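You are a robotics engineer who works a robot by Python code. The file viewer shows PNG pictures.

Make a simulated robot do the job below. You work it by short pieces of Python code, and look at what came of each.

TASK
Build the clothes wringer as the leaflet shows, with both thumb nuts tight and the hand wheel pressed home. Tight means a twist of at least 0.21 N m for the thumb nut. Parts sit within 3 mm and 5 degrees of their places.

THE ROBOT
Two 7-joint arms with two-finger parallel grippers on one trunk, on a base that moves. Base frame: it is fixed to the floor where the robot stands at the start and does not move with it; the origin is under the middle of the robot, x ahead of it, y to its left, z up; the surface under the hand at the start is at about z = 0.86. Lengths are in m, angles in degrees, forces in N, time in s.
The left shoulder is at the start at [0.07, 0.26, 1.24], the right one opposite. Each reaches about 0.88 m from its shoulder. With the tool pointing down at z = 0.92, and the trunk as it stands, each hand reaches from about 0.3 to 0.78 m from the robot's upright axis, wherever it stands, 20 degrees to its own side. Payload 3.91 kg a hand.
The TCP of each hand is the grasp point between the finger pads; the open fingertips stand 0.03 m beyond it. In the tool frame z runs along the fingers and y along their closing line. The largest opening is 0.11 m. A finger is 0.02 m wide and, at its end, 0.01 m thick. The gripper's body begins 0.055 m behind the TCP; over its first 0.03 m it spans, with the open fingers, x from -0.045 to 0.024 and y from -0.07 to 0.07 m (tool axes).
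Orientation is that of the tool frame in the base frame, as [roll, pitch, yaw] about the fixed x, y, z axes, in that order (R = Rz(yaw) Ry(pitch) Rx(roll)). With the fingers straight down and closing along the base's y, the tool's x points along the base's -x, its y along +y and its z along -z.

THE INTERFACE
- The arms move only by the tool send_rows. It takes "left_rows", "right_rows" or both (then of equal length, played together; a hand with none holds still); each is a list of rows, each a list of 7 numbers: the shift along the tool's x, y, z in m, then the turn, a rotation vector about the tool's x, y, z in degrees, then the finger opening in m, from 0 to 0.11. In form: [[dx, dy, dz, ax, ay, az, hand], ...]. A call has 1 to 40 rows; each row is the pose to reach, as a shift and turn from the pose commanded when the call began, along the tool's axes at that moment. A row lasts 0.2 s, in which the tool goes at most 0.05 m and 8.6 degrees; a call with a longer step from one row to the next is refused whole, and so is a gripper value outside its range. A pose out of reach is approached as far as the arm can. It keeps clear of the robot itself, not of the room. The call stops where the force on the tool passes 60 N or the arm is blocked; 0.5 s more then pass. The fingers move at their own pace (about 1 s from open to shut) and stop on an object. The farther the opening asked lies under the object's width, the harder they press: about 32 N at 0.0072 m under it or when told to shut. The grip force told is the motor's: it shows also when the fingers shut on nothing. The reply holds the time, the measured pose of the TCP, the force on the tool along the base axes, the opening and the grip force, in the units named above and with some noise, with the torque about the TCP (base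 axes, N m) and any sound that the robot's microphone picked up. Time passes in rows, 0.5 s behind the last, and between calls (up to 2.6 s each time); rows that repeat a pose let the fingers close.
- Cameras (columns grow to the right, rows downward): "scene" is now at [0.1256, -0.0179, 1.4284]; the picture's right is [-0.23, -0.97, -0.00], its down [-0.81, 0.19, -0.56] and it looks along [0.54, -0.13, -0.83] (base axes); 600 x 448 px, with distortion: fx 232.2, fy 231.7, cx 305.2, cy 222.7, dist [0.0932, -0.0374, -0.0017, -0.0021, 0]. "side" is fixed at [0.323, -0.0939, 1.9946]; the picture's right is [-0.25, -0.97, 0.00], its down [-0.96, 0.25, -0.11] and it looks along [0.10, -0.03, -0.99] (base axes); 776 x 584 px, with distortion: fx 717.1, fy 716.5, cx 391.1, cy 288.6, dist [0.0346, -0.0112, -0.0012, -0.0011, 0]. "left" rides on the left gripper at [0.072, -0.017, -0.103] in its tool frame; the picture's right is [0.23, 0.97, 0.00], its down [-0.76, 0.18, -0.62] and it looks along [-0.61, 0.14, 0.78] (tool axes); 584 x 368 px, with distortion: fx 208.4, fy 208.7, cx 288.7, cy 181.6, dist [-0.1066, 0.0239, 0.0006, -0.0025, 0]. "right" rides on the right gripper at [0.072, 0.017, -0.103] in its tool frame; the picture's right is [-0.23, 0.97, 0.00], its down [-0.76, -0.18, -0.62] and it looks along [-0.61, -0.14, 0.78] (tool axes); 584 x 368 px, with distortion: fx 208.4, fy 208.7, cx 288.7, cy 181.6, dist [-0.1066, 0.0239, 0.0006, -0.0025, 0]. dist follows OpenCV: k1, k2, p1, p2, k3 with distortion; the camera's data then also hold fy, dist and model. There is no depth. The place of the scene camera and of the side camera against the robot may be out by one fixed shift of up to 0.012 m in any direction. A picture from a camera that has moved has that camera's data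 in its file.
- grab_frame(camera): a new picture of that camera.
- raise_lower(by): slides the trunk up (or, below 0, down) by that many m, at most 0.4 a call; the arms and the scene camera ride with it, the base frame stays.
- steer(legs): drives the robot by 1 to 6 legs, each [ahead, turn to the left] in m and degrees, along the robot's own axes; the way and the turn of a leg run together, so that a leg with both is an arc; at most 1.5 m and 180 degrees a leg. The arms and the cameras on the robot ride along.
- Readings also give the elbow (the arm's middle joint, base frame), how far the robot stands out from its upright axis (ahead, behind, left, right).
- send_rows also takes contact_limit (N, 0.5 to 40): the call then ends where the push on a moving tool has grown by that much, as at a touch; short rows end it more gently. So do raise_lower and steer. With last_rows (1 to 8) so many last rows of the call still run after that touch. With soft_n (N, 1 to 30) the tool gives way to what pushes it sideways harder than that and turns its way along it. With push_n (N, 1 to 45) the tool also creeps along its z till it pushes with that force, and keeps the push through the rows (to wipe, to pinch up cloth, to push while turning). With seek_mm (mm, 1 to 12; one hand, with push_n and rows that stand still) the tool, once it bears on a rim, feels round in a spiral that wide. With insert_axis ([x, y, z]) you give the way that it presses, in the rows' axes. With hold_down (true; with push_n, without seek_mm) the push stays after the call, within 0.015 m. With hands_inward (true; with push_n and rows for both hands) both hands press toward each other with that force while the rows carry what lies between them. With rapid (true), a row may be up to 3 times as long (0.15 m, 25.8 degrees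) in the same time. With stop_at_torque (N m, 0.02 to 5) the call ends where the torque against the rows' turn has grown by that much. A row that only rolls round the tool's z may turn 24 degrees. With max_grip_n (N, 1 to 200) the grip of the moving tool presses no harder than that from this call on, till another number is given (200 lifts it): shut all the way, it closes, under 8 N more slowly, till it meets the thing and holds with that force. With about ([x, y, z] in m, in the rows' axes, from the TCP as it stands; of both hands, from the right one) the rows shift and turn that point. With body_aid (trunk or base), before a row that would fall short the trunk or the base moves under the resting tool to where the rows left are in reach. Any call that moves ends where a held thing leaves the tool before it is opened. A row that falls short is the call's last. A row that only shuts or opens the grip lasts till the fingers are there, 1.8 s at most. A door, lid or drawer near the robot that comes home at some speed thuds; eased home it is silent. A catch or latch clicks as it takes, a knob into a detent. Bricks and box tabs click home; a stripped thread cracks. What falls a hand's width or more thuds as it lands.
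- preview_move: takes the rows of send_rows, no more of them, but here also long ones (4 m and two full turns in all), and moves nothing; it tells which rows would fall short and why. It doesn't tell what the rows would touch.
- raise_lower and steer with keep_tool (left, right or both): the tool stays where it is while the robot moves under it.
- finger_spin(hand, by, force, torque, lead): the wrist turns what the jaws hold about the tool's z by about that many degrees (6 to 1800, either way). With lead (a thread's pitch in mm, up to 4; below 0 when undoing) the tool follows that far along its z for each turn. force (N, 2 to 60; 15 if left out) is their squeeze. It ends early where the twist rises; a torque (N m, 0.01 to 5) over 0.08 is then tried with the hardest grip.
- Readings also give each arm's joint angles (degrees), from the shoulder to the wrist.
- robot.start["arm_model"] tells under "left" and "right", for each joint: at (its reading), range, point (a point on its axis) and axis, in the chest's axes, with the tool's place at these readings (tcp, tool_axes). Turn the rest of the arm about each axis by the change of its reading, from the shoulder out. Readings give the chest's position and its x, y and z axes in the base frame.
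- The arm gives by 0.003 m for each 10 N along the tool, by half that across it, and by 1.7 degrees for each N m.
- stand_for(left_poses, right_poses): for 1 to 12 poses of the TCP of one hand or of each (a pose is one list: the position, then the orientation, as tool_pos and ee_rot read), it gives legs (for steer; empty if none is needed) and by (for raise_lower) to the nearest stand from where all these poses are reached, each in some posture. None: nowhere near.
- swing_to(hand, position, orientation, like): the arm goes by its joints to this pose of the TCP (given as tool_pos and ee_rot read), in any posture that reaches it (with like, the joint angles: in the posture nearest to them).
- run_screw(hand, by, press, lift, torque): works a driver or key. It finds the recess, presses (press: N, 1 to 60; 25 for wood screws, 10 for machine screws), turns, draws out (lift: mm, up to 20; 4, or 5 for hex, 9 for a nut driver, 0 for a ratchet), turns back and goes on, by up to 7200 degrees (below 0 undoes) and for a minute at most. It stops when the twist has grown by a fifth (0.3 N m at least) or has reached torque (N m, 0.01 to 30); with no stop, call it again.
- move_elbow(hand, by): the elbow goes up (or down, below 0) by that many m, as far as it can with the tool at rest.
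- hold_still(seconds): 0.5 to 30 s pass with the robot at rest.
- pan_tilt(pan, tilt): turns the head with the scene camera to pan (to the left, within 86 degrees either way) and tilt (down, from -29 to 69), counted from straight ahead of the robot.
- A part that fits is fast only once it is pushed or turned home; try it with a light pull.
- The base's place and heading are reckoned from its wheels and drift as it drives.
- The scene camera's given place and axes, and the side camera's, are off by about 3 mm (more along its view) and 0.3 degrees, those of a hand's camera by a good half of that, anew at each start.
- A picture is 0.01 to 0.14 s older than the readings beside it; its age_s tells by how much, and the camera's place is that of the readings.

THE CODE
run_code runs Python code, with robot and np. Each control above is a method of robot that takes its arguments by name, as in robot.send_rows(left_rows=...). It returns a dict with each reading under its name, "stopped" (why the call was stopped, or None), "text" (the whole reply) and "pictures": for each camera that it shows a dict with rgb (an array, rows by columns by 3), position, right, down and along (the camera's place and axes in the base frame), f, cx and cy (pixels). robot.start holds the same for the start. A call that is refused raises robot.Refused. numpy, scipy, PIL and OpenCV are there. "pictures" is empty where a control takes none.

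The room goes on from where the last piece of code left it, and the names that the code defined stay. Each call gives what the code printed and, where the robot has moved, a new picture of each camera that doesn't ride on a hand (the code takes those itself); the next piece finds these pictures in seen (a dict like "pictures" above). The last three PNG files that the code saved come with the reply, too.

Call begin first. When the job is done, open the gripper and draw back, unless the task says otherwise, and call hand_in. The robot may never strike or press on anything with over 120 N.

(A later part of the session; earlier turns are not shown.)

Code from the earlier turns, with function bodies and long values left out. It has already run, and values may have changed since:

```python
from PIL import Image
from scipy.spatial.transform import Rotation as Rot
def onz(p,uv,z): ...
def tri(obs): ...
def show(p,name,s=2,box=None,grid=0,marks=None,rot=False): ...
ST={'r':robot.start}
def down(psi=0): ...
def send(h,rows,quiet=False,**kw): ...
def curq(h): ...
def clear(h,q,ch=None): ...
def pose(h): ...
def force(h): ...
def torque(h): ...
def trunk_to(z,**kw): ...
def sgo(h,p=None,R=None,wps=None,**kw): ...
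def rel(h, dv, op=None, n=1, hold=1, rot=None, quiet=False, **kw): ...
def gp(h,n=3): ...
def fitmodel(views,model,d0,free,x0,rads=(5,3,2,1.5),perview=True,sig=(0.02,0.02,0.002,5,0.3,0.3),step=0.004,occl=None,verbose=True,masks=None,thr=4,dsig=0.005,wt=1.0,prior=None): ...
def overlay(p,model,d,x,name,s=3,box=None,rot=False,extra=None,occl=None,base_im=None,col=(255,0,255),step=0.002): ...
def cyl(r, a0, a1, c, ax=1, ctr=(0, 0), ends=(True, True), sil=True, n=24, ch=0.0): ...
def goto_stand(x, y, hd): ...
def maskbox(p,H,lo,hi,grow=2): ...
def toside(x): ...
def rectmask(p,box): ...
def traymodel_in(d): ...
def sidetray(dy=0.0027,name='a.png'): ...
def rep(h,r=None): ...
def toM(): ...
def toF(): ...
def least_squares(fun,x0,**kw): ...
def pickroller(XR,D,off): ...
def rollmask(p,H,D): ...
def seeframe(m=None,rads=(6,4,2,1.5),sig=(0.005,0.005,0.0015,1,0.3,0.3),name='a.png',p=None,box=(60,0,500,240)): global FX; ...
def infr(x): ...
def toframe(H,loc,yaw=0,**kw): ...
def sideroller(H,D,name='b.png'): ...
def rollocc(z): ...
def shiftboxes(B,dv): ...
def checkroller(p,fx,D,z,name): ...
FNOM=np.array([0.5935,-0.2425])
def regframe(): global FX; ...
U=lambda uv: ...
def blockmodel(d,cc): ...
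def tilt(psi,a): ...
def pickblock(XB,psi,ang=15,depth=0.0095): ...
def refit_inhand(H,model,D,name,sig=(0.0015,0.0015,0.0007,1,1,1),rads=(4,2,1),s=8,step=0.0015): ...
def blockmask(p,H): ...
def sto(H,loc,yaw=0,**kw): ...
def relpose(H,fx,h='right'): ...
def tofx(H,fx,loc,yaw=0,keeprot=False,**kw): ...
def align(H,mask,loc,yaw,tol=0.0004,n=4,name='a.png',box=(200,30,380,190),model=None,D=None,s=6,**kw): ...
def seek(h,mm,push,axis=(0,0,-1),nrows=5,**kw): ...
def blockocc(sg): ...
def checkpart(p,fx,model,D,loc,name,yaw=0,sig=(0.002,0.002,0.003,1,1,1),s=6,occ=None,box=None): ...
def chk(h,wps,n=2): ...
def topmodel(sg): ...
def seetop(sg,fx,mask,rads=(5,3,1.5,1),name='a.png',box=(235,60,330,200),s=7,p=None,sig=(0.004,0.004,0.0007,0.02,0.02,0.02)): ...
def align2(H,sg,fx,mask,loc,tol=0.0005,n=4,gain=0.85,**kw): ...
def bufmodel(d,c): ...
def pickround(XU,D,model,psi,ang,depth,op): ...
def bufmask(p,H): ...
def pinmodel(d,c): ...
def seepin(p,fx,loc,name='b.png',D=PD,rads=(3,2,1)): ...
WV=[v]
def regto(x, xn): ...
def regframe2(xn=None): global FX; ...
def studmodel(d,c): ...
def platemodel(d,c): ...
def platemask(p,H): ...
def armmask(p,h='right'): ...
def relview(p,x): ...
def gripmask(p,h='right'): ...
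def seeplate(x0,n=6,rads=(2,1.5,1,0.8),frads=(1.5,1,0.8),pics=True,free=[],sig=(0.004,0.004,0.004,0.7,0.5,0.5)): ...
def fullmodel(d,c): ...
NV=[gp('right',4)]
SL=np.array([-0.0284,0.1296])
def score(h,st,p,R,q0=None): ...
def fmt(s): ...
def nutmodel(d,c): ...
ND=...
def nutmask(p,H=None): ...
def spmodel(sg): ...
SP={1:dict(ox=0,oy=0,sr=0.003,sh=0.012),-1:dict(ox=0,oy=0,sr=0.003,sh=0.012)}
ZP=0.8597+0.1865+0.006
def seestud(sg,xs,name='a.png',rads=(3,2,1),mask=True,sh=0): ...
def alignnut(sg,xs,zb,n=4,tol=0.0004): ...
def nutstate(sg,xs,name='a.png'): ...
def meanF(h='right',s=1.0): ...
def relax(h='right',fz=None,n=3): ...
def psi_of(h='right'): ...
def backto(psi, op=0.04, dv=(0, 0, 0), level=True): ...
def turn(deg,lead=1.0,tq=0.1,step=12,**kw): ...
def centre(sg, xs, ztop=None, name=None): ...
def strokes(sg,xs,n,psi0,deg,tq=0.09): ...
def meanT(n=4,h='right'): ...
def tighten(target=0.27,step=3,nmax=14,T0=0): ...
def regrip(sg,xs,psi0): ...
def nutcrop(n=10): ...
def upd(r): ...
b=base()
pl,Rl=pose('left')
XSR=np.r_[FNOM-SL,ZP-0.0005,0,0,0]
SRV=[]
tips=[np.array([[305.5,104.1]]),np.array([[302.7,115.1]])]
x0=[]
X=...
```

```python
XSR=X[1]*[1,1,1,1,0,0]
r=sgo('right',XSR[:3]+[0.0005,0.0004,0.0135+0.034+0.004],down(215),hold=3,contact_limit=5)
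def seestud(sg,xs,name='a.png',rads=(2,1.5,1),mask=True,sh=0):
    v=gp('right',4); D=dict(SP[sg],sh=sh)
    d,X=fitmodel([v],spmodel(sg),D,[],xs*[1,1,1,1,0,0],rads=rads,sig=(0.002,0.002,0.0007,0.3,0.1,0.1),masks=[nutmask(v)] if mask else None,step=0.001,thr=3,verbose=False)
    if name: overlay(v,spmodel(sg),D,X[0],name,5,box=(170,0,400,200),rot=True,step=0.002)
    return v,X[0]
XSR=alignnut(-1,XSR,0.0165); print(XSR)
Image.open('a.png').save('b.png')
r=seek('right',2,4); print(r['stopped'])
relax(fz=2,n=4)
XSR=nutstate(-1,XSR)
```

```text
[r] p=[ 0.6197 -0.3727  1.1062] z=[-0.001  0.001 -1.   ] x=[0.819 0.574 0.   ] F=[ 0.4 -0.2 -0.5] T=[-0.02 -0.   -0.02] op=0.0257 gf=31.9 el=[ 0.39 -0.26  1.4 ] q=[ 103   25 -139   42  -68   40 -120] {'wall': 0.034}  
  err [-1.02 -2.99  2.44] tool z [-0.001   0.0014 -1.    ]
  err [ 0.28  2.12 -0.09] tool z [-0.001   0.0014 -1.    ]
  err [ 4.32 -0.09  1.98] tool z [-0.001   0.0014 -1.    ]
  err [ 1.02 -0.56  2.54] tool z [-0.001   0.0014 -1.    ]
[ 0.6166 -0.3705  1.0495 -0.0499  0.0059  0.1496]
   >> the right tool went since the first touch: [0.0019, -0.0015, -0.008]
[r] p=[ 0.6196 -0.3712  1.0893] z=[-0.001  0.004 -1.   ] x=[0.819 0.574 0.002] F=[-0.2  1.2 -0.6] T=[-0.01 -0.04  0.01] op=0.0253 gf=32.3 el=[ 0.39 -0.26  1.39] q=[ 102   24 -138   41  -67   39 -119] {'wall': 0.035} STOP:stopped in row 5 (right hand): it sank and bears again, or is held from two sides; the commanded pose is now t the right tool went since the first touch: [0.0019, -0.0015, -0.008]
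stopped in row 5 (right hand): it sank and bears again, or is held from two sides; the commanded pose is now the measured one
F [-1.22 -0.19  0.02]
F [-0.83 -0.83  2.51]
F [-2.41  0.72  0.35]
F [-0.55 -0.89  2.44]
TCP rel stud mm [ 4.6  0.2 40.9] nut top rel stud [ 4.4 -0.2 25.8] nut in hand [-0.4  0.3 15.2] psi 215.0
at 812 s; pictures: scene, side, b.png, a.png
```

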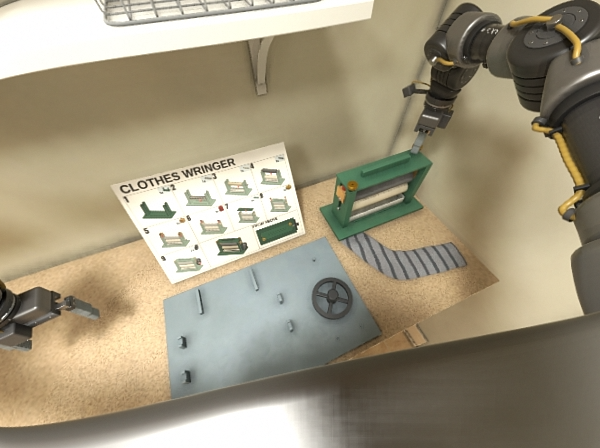

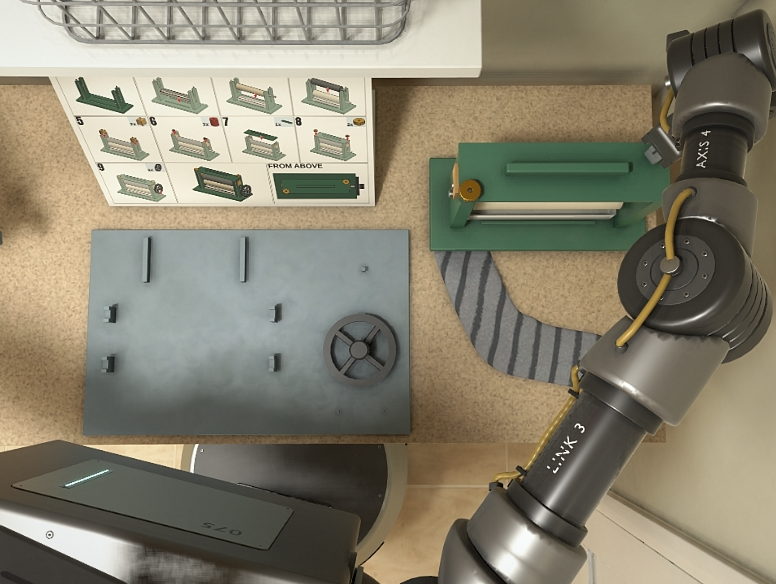

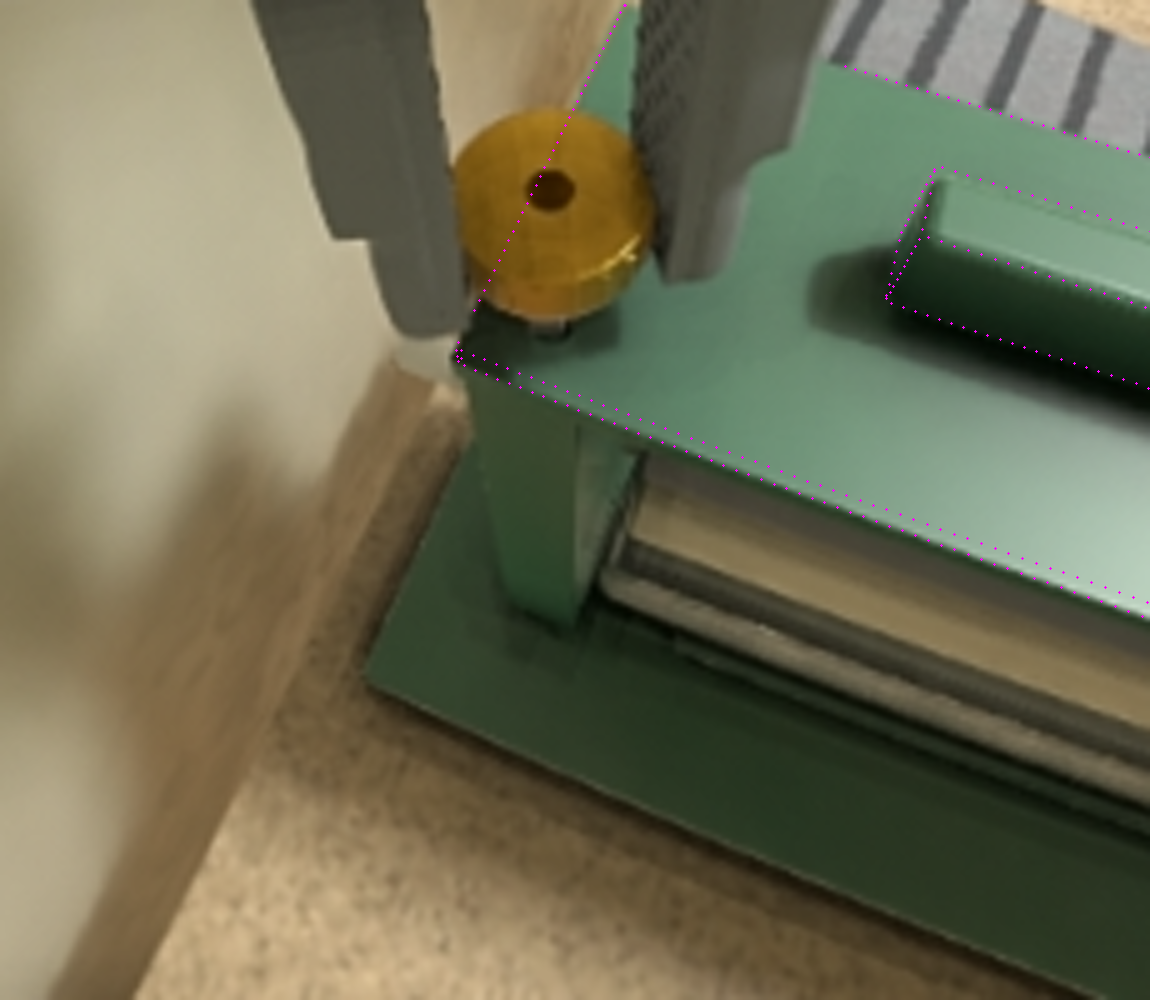

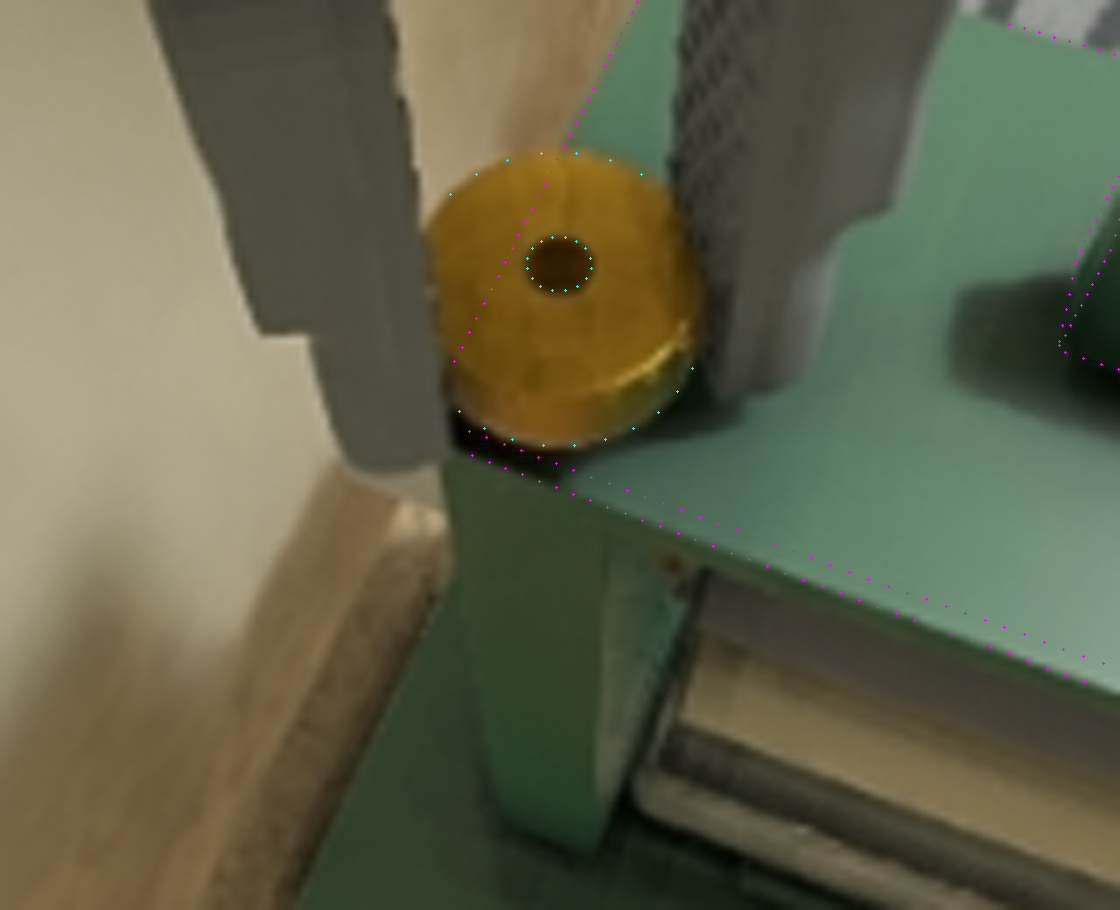

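```python
NP=np.r_[0.6194,-0.3714,1.0893-0.016]; TURNED=0
def centre2(name=None):
    v=gp('right',3); t,R=v['tcp']; x0=np.r_[NP[:2],NP[2]-min(TURNED,1600)/360*1e-3,0,0,0]
    d,X=fitmodel([v],nutmodel,ND,[],x0,rads=(3,2,1),sig=(0.001,0.001,0.0006,.01,.01,.01),step=0.001,verbose=False)
    if name: overlay(v,nutmodel,ND,X[0],name,7,box=(210,70,370,200),rot=True,col=(0,255,255),step=0.002)
    e=X[0][:3]-(t+R@np.array([0,0,0.016])); print('  nut',np.round((X[0][:3]-NP)*1000,1),'offset',np.round(e*1000,1),end='')
    return e
def back2(psi0):
    send('right',[[0,0,0,0,0,0,0.04]]*2,quiet=True)
    tot=-((psi0-psi_of()+30)%360-30); m=max(int(np.ceil(abs(tot)/18)),1)
    rows=[[0,0,0,0,0,float(tot*i/m),0.04] for i in range(1,m+1)]
    r=send('right',rows+[rows[-1]]*2,quiet=True); assert not r['stopped']
    p,R=pose('right'); rv=Rot.from_matrix(down(psi_of())@R.T).as_rotvec(degrees=True)
    e=np.clip(centre2(),-0.002,0.002)
    if np.linalg.norm(rv)<0.45: rv=rv*0
    if np.abs(e).max()>0.0007 or np.any(rv): rel('right',e*[0.8,0.8,0.6],rot=rv,quiet=True)
def strokes2(n,psi0=248,psi1=160,tq=0.09):
    global TURNED
    for k in range(n):
        back2(psi0)
        send('right',[[0,0,0,0,0,0,0.0]]*3,quiet=True,max_grip_n=16); p0=psi_of()
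        r=turn(p0-psi1,tq=tq,step=10); TURNED+=p0-psi_of()
        if r['stopped'] or np.abs(force('right')).max()>10: break
    print('TURNED',TURNED); return r
p0=psi_of(); r=turn(p0-160,tq=0.1,step=6,max_grip_n=16); TURNED+=p0-psi_of(); rep('right')
if not r['stopped']: r=strokes2(6); rep('right')
v=gp('right',3); show(v,'a.png',2)
```

```text
turned 55.2 F [ 2.6 -2.3  2.3] T [-0.066  0.055  0.07 ] z 1.0878 q [  98   24 -129   33  -75   33  -73] []
[r] p=[ 0.6195 -0.3714  1.0878] z=[-0.001 -0.003 -1.   ] x=[ 0.939 -0.345 -0.   ] F=[ 2.6 -2.3  2.3] T=[-0.07  0.06  0.07] op=0.0253 gf=16.8 el=[ 0.4  -0.26  1.38] q=[  98   24 -129   33  -75   33  -73] {'wall': 0.037}  
  nut [ 0.3  0.8 -0.2] offset [-0.2 -0.6  0.6]  turned 88.8 F [-0.  -2.7 -0.1] T [0.039 0.01  0.06 ] z 1.0869 q [  98   24 -130   34  -74   34  -72] []
  nut [ 0.2  0.6 -0.5] offset [-0.9  0.1  0.5]  turned 88.2 F [ 2.7 -3.   1.1] T [-0.051 -0.044  0.04 ] z 1.0884 q [  97   25 -127   34  -75   31  -73] []
  nut [-0.7 -0.1 -0.5] offset [ 0.1 -0.5  0.6]  turned 88.4 F [-2.4  0.1  2.2] T [ 0.    0.   -0.01] z 1.0884 q [  99   24 -131   35  -73   35  -71] []
  nut [ 0.8  0.9 -1.4] offset [-0.5  0.9  2. ]  turned 88.1 F [-0.4 -3.   0.1] T [-0.034 -0.029 -0.03 ] z 1.088 q [  98   25 -126   35  -76   30  -73] []
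  nut [ 0.1 -0.3 -1.1] offset [-0.   0.4  0.7]  turned 88.8 F [ 2.2 -1.4  1.9] T [-0.019 -0.046  0.02 ] z 1.0886 q [  97   25 -126   34  -76   30  -73] []
  nut [ 0.3 -0.7 -1.1] offset [-0.1 -0.3 -1. ]  turned 88.5 F [ 2.6 -1.8  1.1] T [-0.022  0.005  0.06 ] z 1.0875 q [  97   25 -125   34  -76   30  -74] []
TURNED 586.0000000000001
[r] p=[ 0.6185 -0.3712  1.0875] z=[ 0.003 -0.007 -1.   ] x=[ 0.937 -0.348  0.005] F=[ 2.6 -1.8  1.1] T=[-0.02  0.    0.06] op=0.0254 gf=14.1 el=[ 0.4  -0.26  1.38] q=[  97   25 -125   34  -76   30  -74] {'wall': 0.038}
at 857 s; pictures: scene, side, a.png
```

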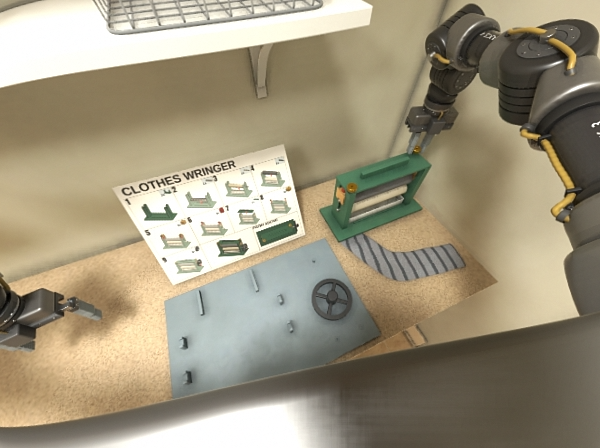

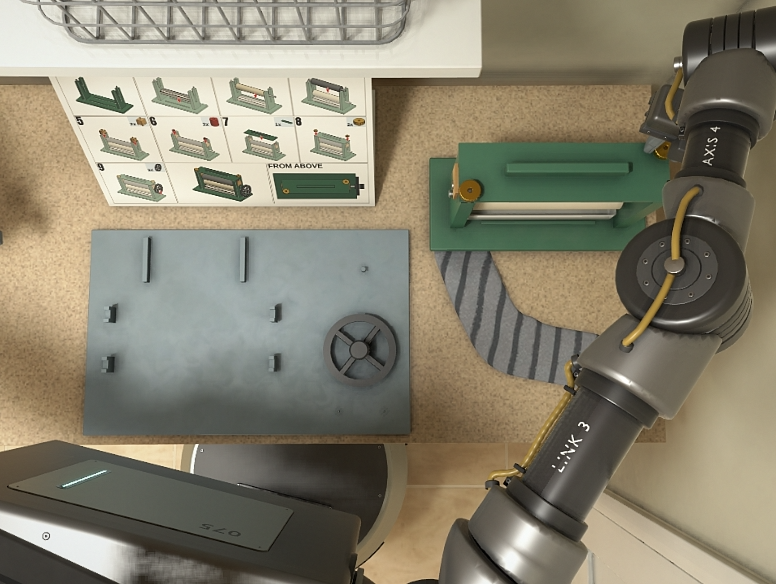

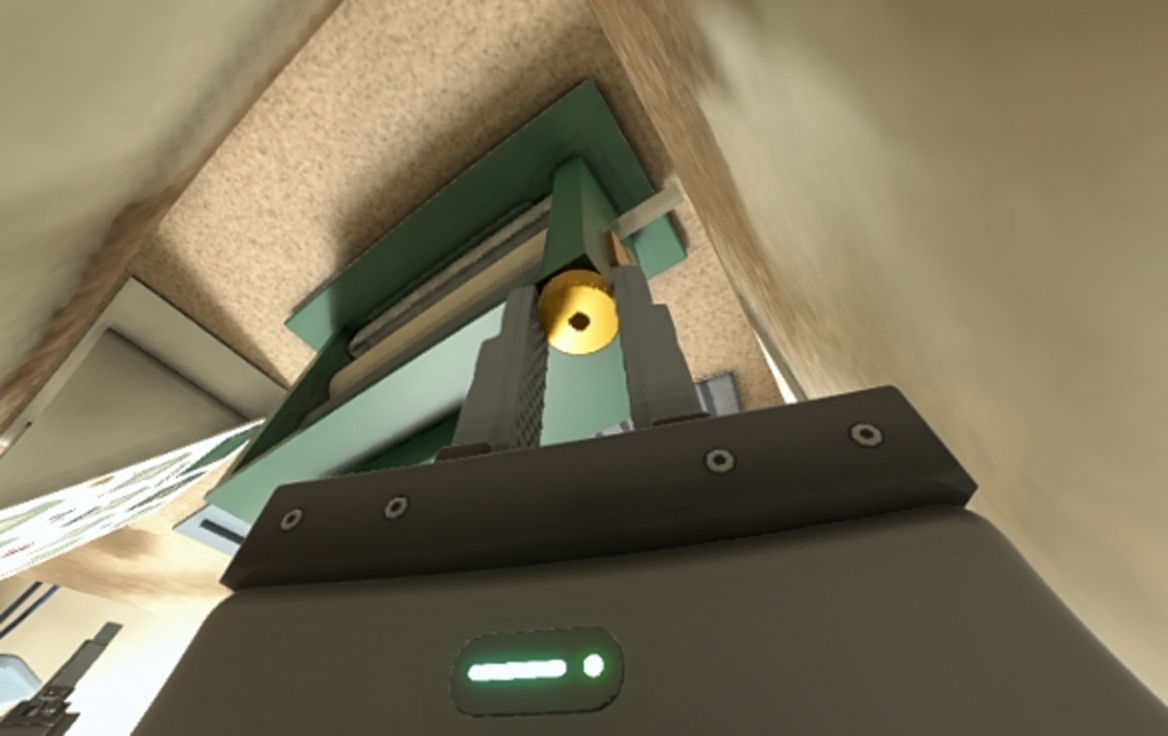

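```python
rep('left'); print(ST['r']['chest position'], clear('left',curq('left')))
r=strokes2(13); rep('right'); rep('left')
```

```text
[l] p=[0.5146 0.5984 1.0135] z=[-0.     0.003 -1.   ] x=[0.995 0.101 0.   ] F=[-0.5  0.3  0.3] T=[-0.   -0.02  0.  ] op=0.11 gf=0.1 el=[0.42 0.79 1.37] q=[ 114   77 -139  129  -67  -11  -22]   
[0.1065, 0.1948, 1.3525] {'shelf': 0.083, 'basket': 0.167, 'wall': 0.885, 'back': 0.208, 'table': 0.198}
  nut [ 0.4  1.1 -2. ] offset [0.3 0.  0.1]  turned 88.8 F [ 2.1 -1.3 -0.5] T [-0.053 -0.034 -0.03 ] z 1.0873 q [  97   25 -128   34  -74   32  -72] []
  nut [-0.2 -0.4 -1.6] offset [-0.2 -0.7 -0.8]  turned 88.5 F [-1.  -0.4  0. ] T [ 0.021  0.078 -0.03 ] z 1.0875 q [  99   24 -129   35  -75   33  -72] []
  nut [ 0.5  0.6 -2.1] offset [ 0.8 -0.1  0.6]  turned 87.6 F [-1.1  0.  -0.4] T [ 0.002  0.032 -0.03 ] z 1.0862 q [  99   24 -129   34  -75   34  -72] []
  nut [ 0.4 -1.5 -2. ] offset [ 0.5  0.2 -0.2]  turned 87.7 F [-0.4  2.4  0.2] T [-0.073  0.043  0.01 ] z 1.0858 q [ 100   24 -131   36  -74   34  -71] []
  nut [ 0.8 -0.4 -2.4] offset [ 0.4 -0.7 -0.9]  turned 88.0 F [-0.3  2.7 -0.4] T [ 0.054 -0.048 -0.03 ] z 1.0857 q [ 100   24 -130   35  -75   34  -72] []
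  nut [-0.   0.5 -2.8] offset [-0.7  0.4 -0.1]  turned 88.7 F [-2.6  0.8  0.4] T [-0.01  -0.002  0.01 ] z 1.0851 q [  98   24 -128   34  -76   33  -73] []
  nut [ 0.7  0.1 -2.9] offset [-1.  -0.1  0.1]  turned 88.3 F [-0.6  1.5  0.1] T [ 0.058  0.015 -0.01 ] z 1.0858 q [  99   25 -130   36  -74   34  -71] []
  nut [-0.2  0.4 -3.4] offset [0.  1.1 0.1]  turned 88.1 F [-0.5  1.3  0.3] T [-0.01  -0.002 -0.04 ] z 1.086 q [ 100   25 -131   36  -74   34  -71] []
  nut [ 1.1  0.3 -3.6] offset [ 1.3 -0.4 -0.4]  turned 88.5 F [-4.3  1.3  0.4] T [0.027 0.017 0.08 ] z 1.0853 q [ 100   24 -131   35  -75   35  -72] []
  nut [ 0.2 -0.4 -3.8] offset [-0.5  0.6  0.8][r] p=[ 0.6192 -0.3705  1.0842] z=[ 0.003 -0.002 -1.   ] x=[0.852 0.523 0.002] F=[0.1 0.3 0. ] T=[ 0.01  0.   -0.07] op=0.0256 gf=14.1 el=[ 0.39 -0.27  1.38] q=[ 101   25 -133   39  -72   36 -120] {'wall': 0.034} STOP:stopped in row 5 (right hand): the torque grew by the amount asked; the commanded pose is now the measured one 
  turned 37.0 F [0.1 0.3 0. ] T [ 0.01   0.002 -0.07 ] z 1.0842 q [ 101   25 -133   39  -72   36 -120] []
TURNED 1417.2000000000003
[r] p=[ 0.6192 -0.3705  1.0842] z=[ 0.003 -0.002 -1.   ] x=[0.852 0.523 0.002] F=[0.1 0.3 0. ] T=[ 0.01  0.   -0.07] op=0.0256 gf=14.1 el=[ 0.39 -0.27  1.38] q=[ 101   25 -133   39  -72   36 -120] {'wall': 0.034} STOP:stopped in row 5 (right hand): the torque grew by the amount asked; the commanded pose is now the measured one 
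[l] p=[0.5133 0.5999 1.013 ] z=[-0.     0.003 -1.   ] x=[0.995 0.101 0.   ] F=[ 0.3 -0.1 -0.1] T=[-0.01 -0.    0.03] op=0.11 gf=0.0 el=[0.41 0.79 1.37] q=[ 123   76 -144  131  -69   -8  -21]  STOP:stopped in row 5 (right hand): the torque grew by the amount asked; the commanded pose is now the measured one
at 927 s; pictures: scene, side
```

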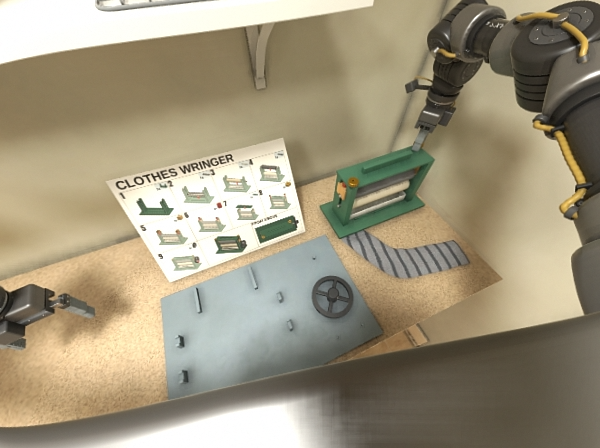

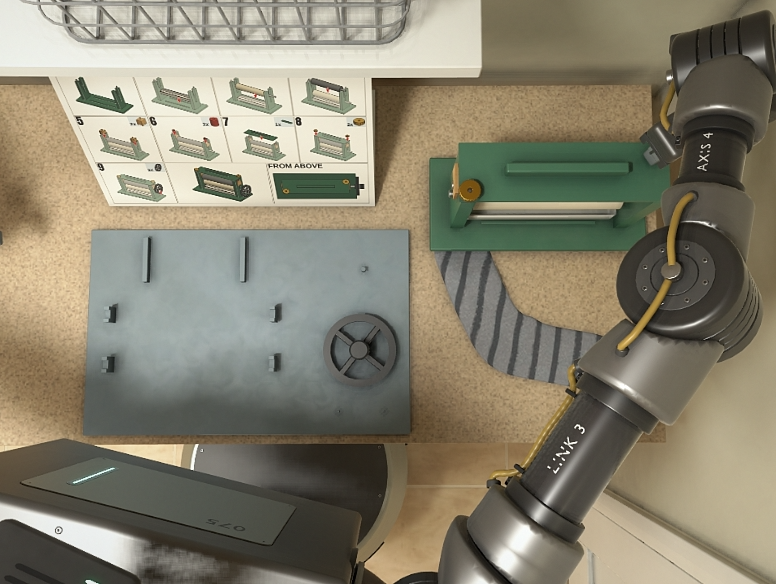

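```python
def steptight(target=0.31,psi1=162):
    L=[]
    while psi_of()>psi1+3:
        r=send('right',[[0,0,0,0,0,3.0,0.0]],quiet=True); L.append(torque('right')[2]); print('%.0f:%.2f(%.1f)'%(psi_of(),L[-1],r['right_opening']*1000),end='  ')
        if r['stopped'] or np.abs(force('right')).max()>10: print('stop'); return True
        if len(L)>=3 and np.mean(L[-3:])>=target or L[-1]>0.42: print('tight'); return True
    print(); return False
for k in range(3):
    back2(248); send('right',[[0,0,0,0,0,0,0.0]]*4,quiet=True,max_grip_n=200); print(' T0',meanT(3))
    if steptight(): break
rep('right')
```

```text
nut [ 0.1  1.3 -4.2] offset [0.6 0.3 0.4] T0 [-0.0195  0.0225  0.04  ]
245:0.15(26.6)  242:0.13(26.6)  239:0.13(26.6)  237:0.13(26.6)  233:0.14(26.6)  231:0.15(26.6)  227:0.16(26.6)  224:0.12(26.6)  221:0.19(26.6)  219:0.16(26.6)  215:0.22(26.6)  212:0.17(26.6)  209:0.18(26.6)  206:0.22(26.6)  204:0.25(26.6)  200:0.21(26.6)  197:0.19(26.6)  195:0.18(26.6)  191:0.25(26.6)  189:0.26(26.6)  185:0.26(26.6)  182:0.25(26.6)  180:0.31(26.6)  177:0.29(26.6)  174:0.29(26.6)  171:0.32(26.6)  167:0.18(26.6)  165:0.34(26.6)  
  nut [ 0.2  1.3 -4.3] offset [-0.3  0.2  0.7] T0 [0.0024 0.0041 0.0433]
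245:0.11(26.9)  243:0.35(26.9)  239:0.29(27.0)  237:0.29(27.1)  tight
[r] p=[ 0.6196 -0.3701  1.0841] z=[-0.002 -0.001 -1.   ] x=[ 0.549  0.836 -0.002] F=[-1.6  0.1 -1.5] T=[0.03 0.05 0.29] op=0.0271 gf=32.1 el=[ 0.4  -0.26  1.39] q=[ 103   25 -139   43  -67   39 -140] {'wall': 0.046}
at 954 s; pictures: scene, side
```

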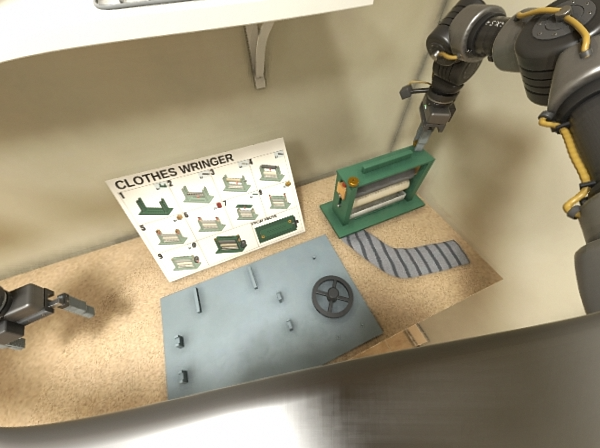

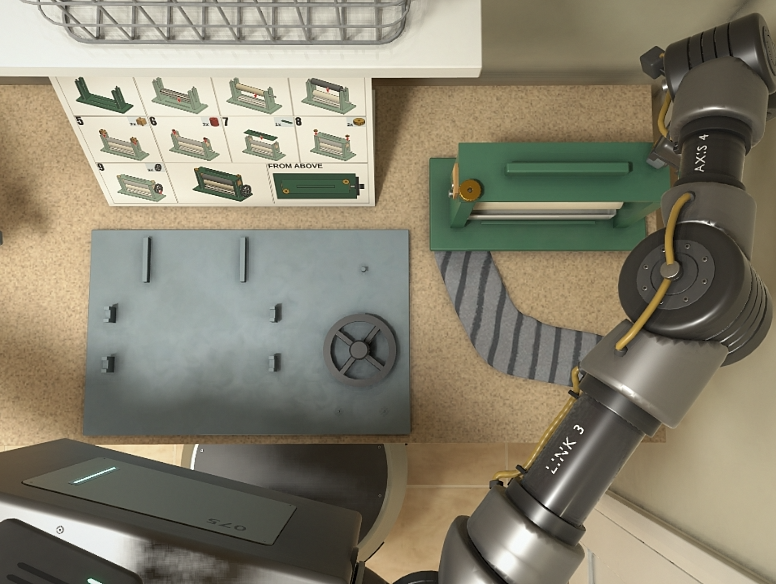

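```python
steptight(target=0.34,psi1=212)
send('right',[[0,0,0,0,0,0,0.042]]*2); print('free zero',meanT(6))
```

```text
234:0.23(27.1)  230:0.20(27.1)  227:0.16(26.6)  224:0.07(26.7)  221:-0.01(26.4)  218:0.01(25.6)  215:0.01(25.5)  
[r] p=[ 0.6204 -0.3707  1.0853] z=[-0.001 -0.005 -1.   ] x=[ 0.82   0.572 -0.003] F=[ 0.3  0.4 -0.5] T=[0.   0.03 0.02] op=0.0424 gf=0.1 el=[ 0.4  -0.26  1.38] q=[ 101   25 -134   39  -72   36 -123] {'wall': 0.035}  
free zero [-0.006  -0.0033 -0.0033]
at 962 s; pictures: scene, side
```

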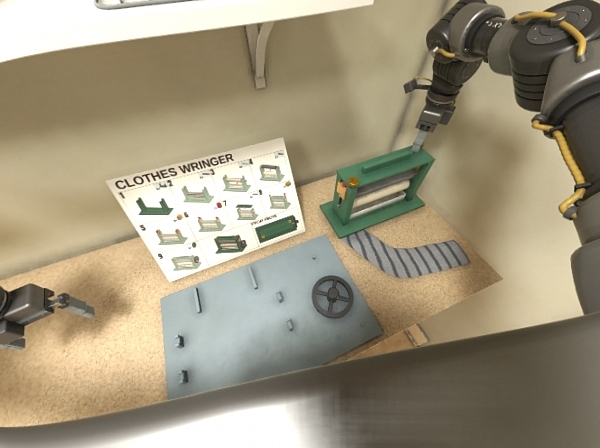

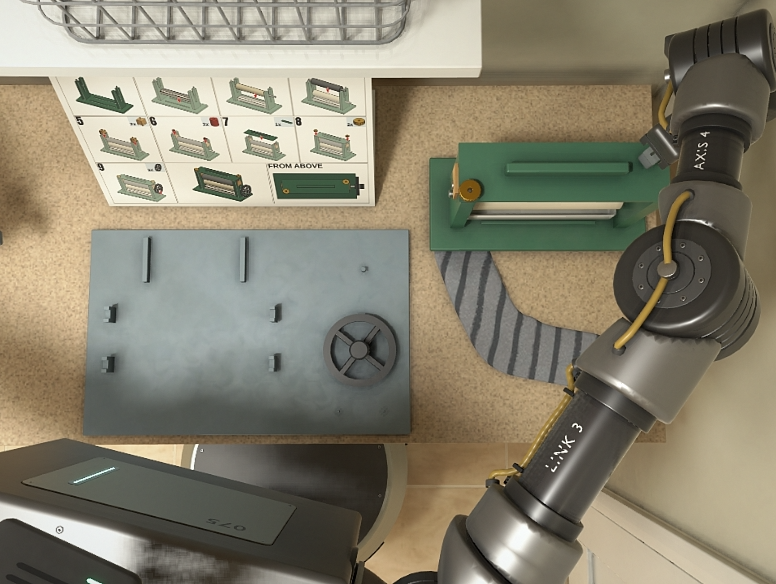

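```python
send('right',[[0,0,0,0,0,0,0.0]]*4,quiet=True,max_grip_n=200)
steptight(target=0.32,psi1=185)
```

```text
213:0.23(25.1)  210:0.38(25.2)  207:0.40(25.2)  tight
at 965 s; pictures: scene, side
```

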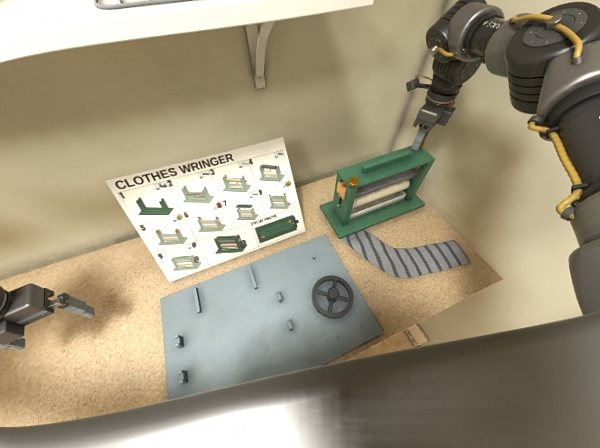

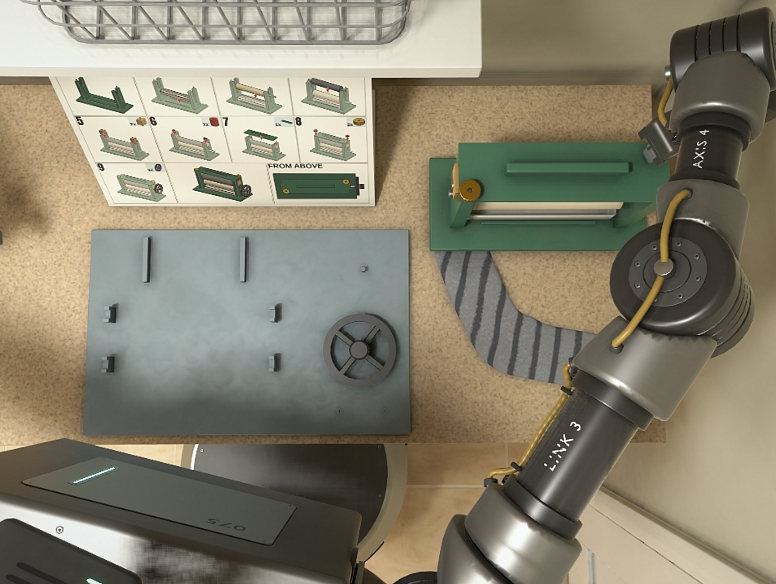

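```python
meanT(2); send('right',[[0,0,0,0,0,0,0.05]]*2)
r=rel('right',[0,0,0.025],n=3,hold=1,contact_limit=5)
EV=[]
for pos,R in [([0.575,-0.37,1.115],down(180)),([0.53,-0.375,1.10],tilt(180,12))]:
    r=sgo('right',pos,R,op=0.09,hold=3); EV.append(gp('right',4))
show(EV[0],'a.png',2,grid=20); show(EV[1],'b.png',2,grid=20)
```

```text
[r] p=[ 0.6215 -0.3708  1.0849] z=[-0.002 -0.005 -1.   ] x=[ 0.9    0.436 -0.003] F=[-0.1  0.5 -0.6] T=[0.01 0.   0.01] op=0.05 gf=0.2 el=[ 0.4  -0.26  1.37] q=[ 100   24 -132   36  -74   36 -116] {'wall': 0.033}  
[r] p=[ 0.6195 -0.3724  1.1115] z=[-0.002 -0.005 -1.   ] x=[ 0.901  0.434 -0.003] F=[ 0.8  0.3 -0.5] T=[ 0.    0.   -0.01] op=0.05 gf=0.0 el=[ 0.4  -0.26  1.39] q=[ 103   24 -134   36  -76   38 -118] {'wall': 0.033}  
[r] p=[ 0.5755 -0.3684  1.1137] z=[ 0.009  0.002 -1.   ] x=[1.    0.006 0.009] F=[-0.3  0.   0.4] T=[-0.    0.02  0.  ] op=0.0898 gf=0.0 el=[ 0.34 -0.31  1.41] q=[ 108   37 -125   60  -76   24  -82] {'wall': 0.034}  
clearance {'shelf': 0.211, 'basket': 0.282, 'wall': 0.028, 'back': 0.18, 'table': 0.281} elbow-wall 0.024
Traceback (most recent call last):
  File "code156", line 5, in <module>
    r=sgo('right',pos,R,op=0.09,hold=3); EV.append(gp('right',4))
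  File "code33", line 18, in sgo
    assert chk(h,w) and ok(h,wps=w),'unsafe'
           ^^^^^^^^^^^^^^^^^^^^^^^^
AssertionError: unsafe
at 969 s; pictures: scene, side
```

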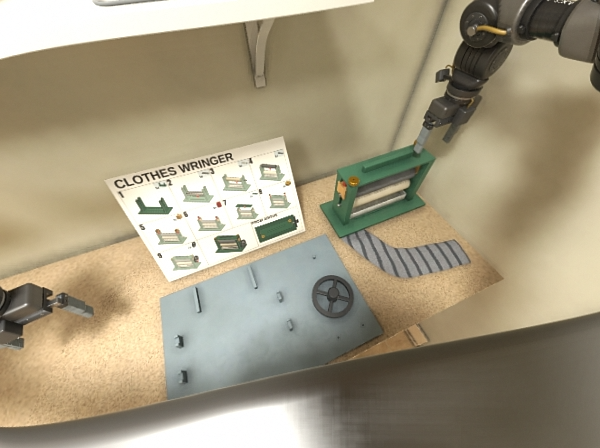

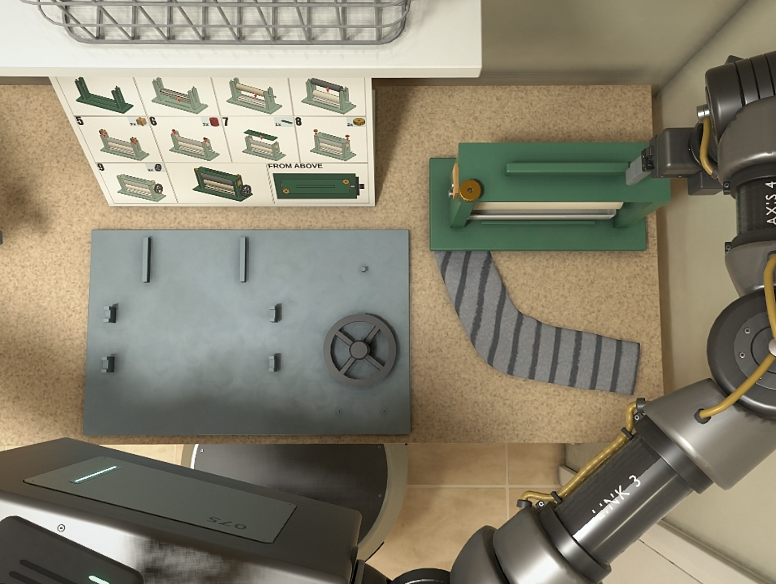

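```python
def wheelmodel(d,c):
    # axis z, origin at the hub's lower (inner) face
    E=cyl(d['R'],d['a0'],d['a1'],c,ax=2,n=40)+cyl(d['Ri'],d['a0'],d['a1'],c,ax=2,ends=(c[2]<d['a0'],c[2]>d['a1']),sil=False,n=40)
    E+=cyl(d['rh'],d['a1'] if c[2]>d['a1'] else 0,d['L'] if c[2]>d['a1'] else d['a0'],c,ax=2,ends=(c[2]<0,c[2]>d['a1']),n=20)
    s=d['rh']*0.7
    return E,[([-s,-s,0.001],[s,s,d['L']-0.001])]
WD=dict(R=0.0555,Ri=0.044,a0=0.006,a1=0.018,rh=0.014,L=0.04)
XW=np.array([0.362,0.038,0.867,0,0,0])
views=[WV[0],NV[0],NV[3],NV[1]]
WD2,X=fitmodel(views,wheelmodel,WD,['R','Ri','a0','a1','rh','L'],XW,rads=(4,3,2,1),sig=(0.004,0.004,0.0007,.01,.01,.01),step=0.002)
for i,n in zip((0,1,3),'abc'): overlay(views[i],wheelmodel,WD2,X[i],n+'.png',7,rot=True,step=0.003)
```

```text
{'R': 57.2, 'Ri': 45.7, 'a0': 16.2, 'a1': 16.1, 'rh': 15.2, 'L': 37.0} n [312, 243, 275, 157] mad 0.11 
[[ 0.3617  0.0403  0.8676 -0.      0.0001 -0.0006]
 [ 0.3598  0.0389  0.8666  0.     -0.     -0.0004]
 [ 0.3595  0.0381  0.8671 -0.     -0.     -0.0003]
 [ 0.3597  0.0396  0.8667  0.      0.     -0.0001]]
at 969 s; pictures: a.png, b.png, c.png
```

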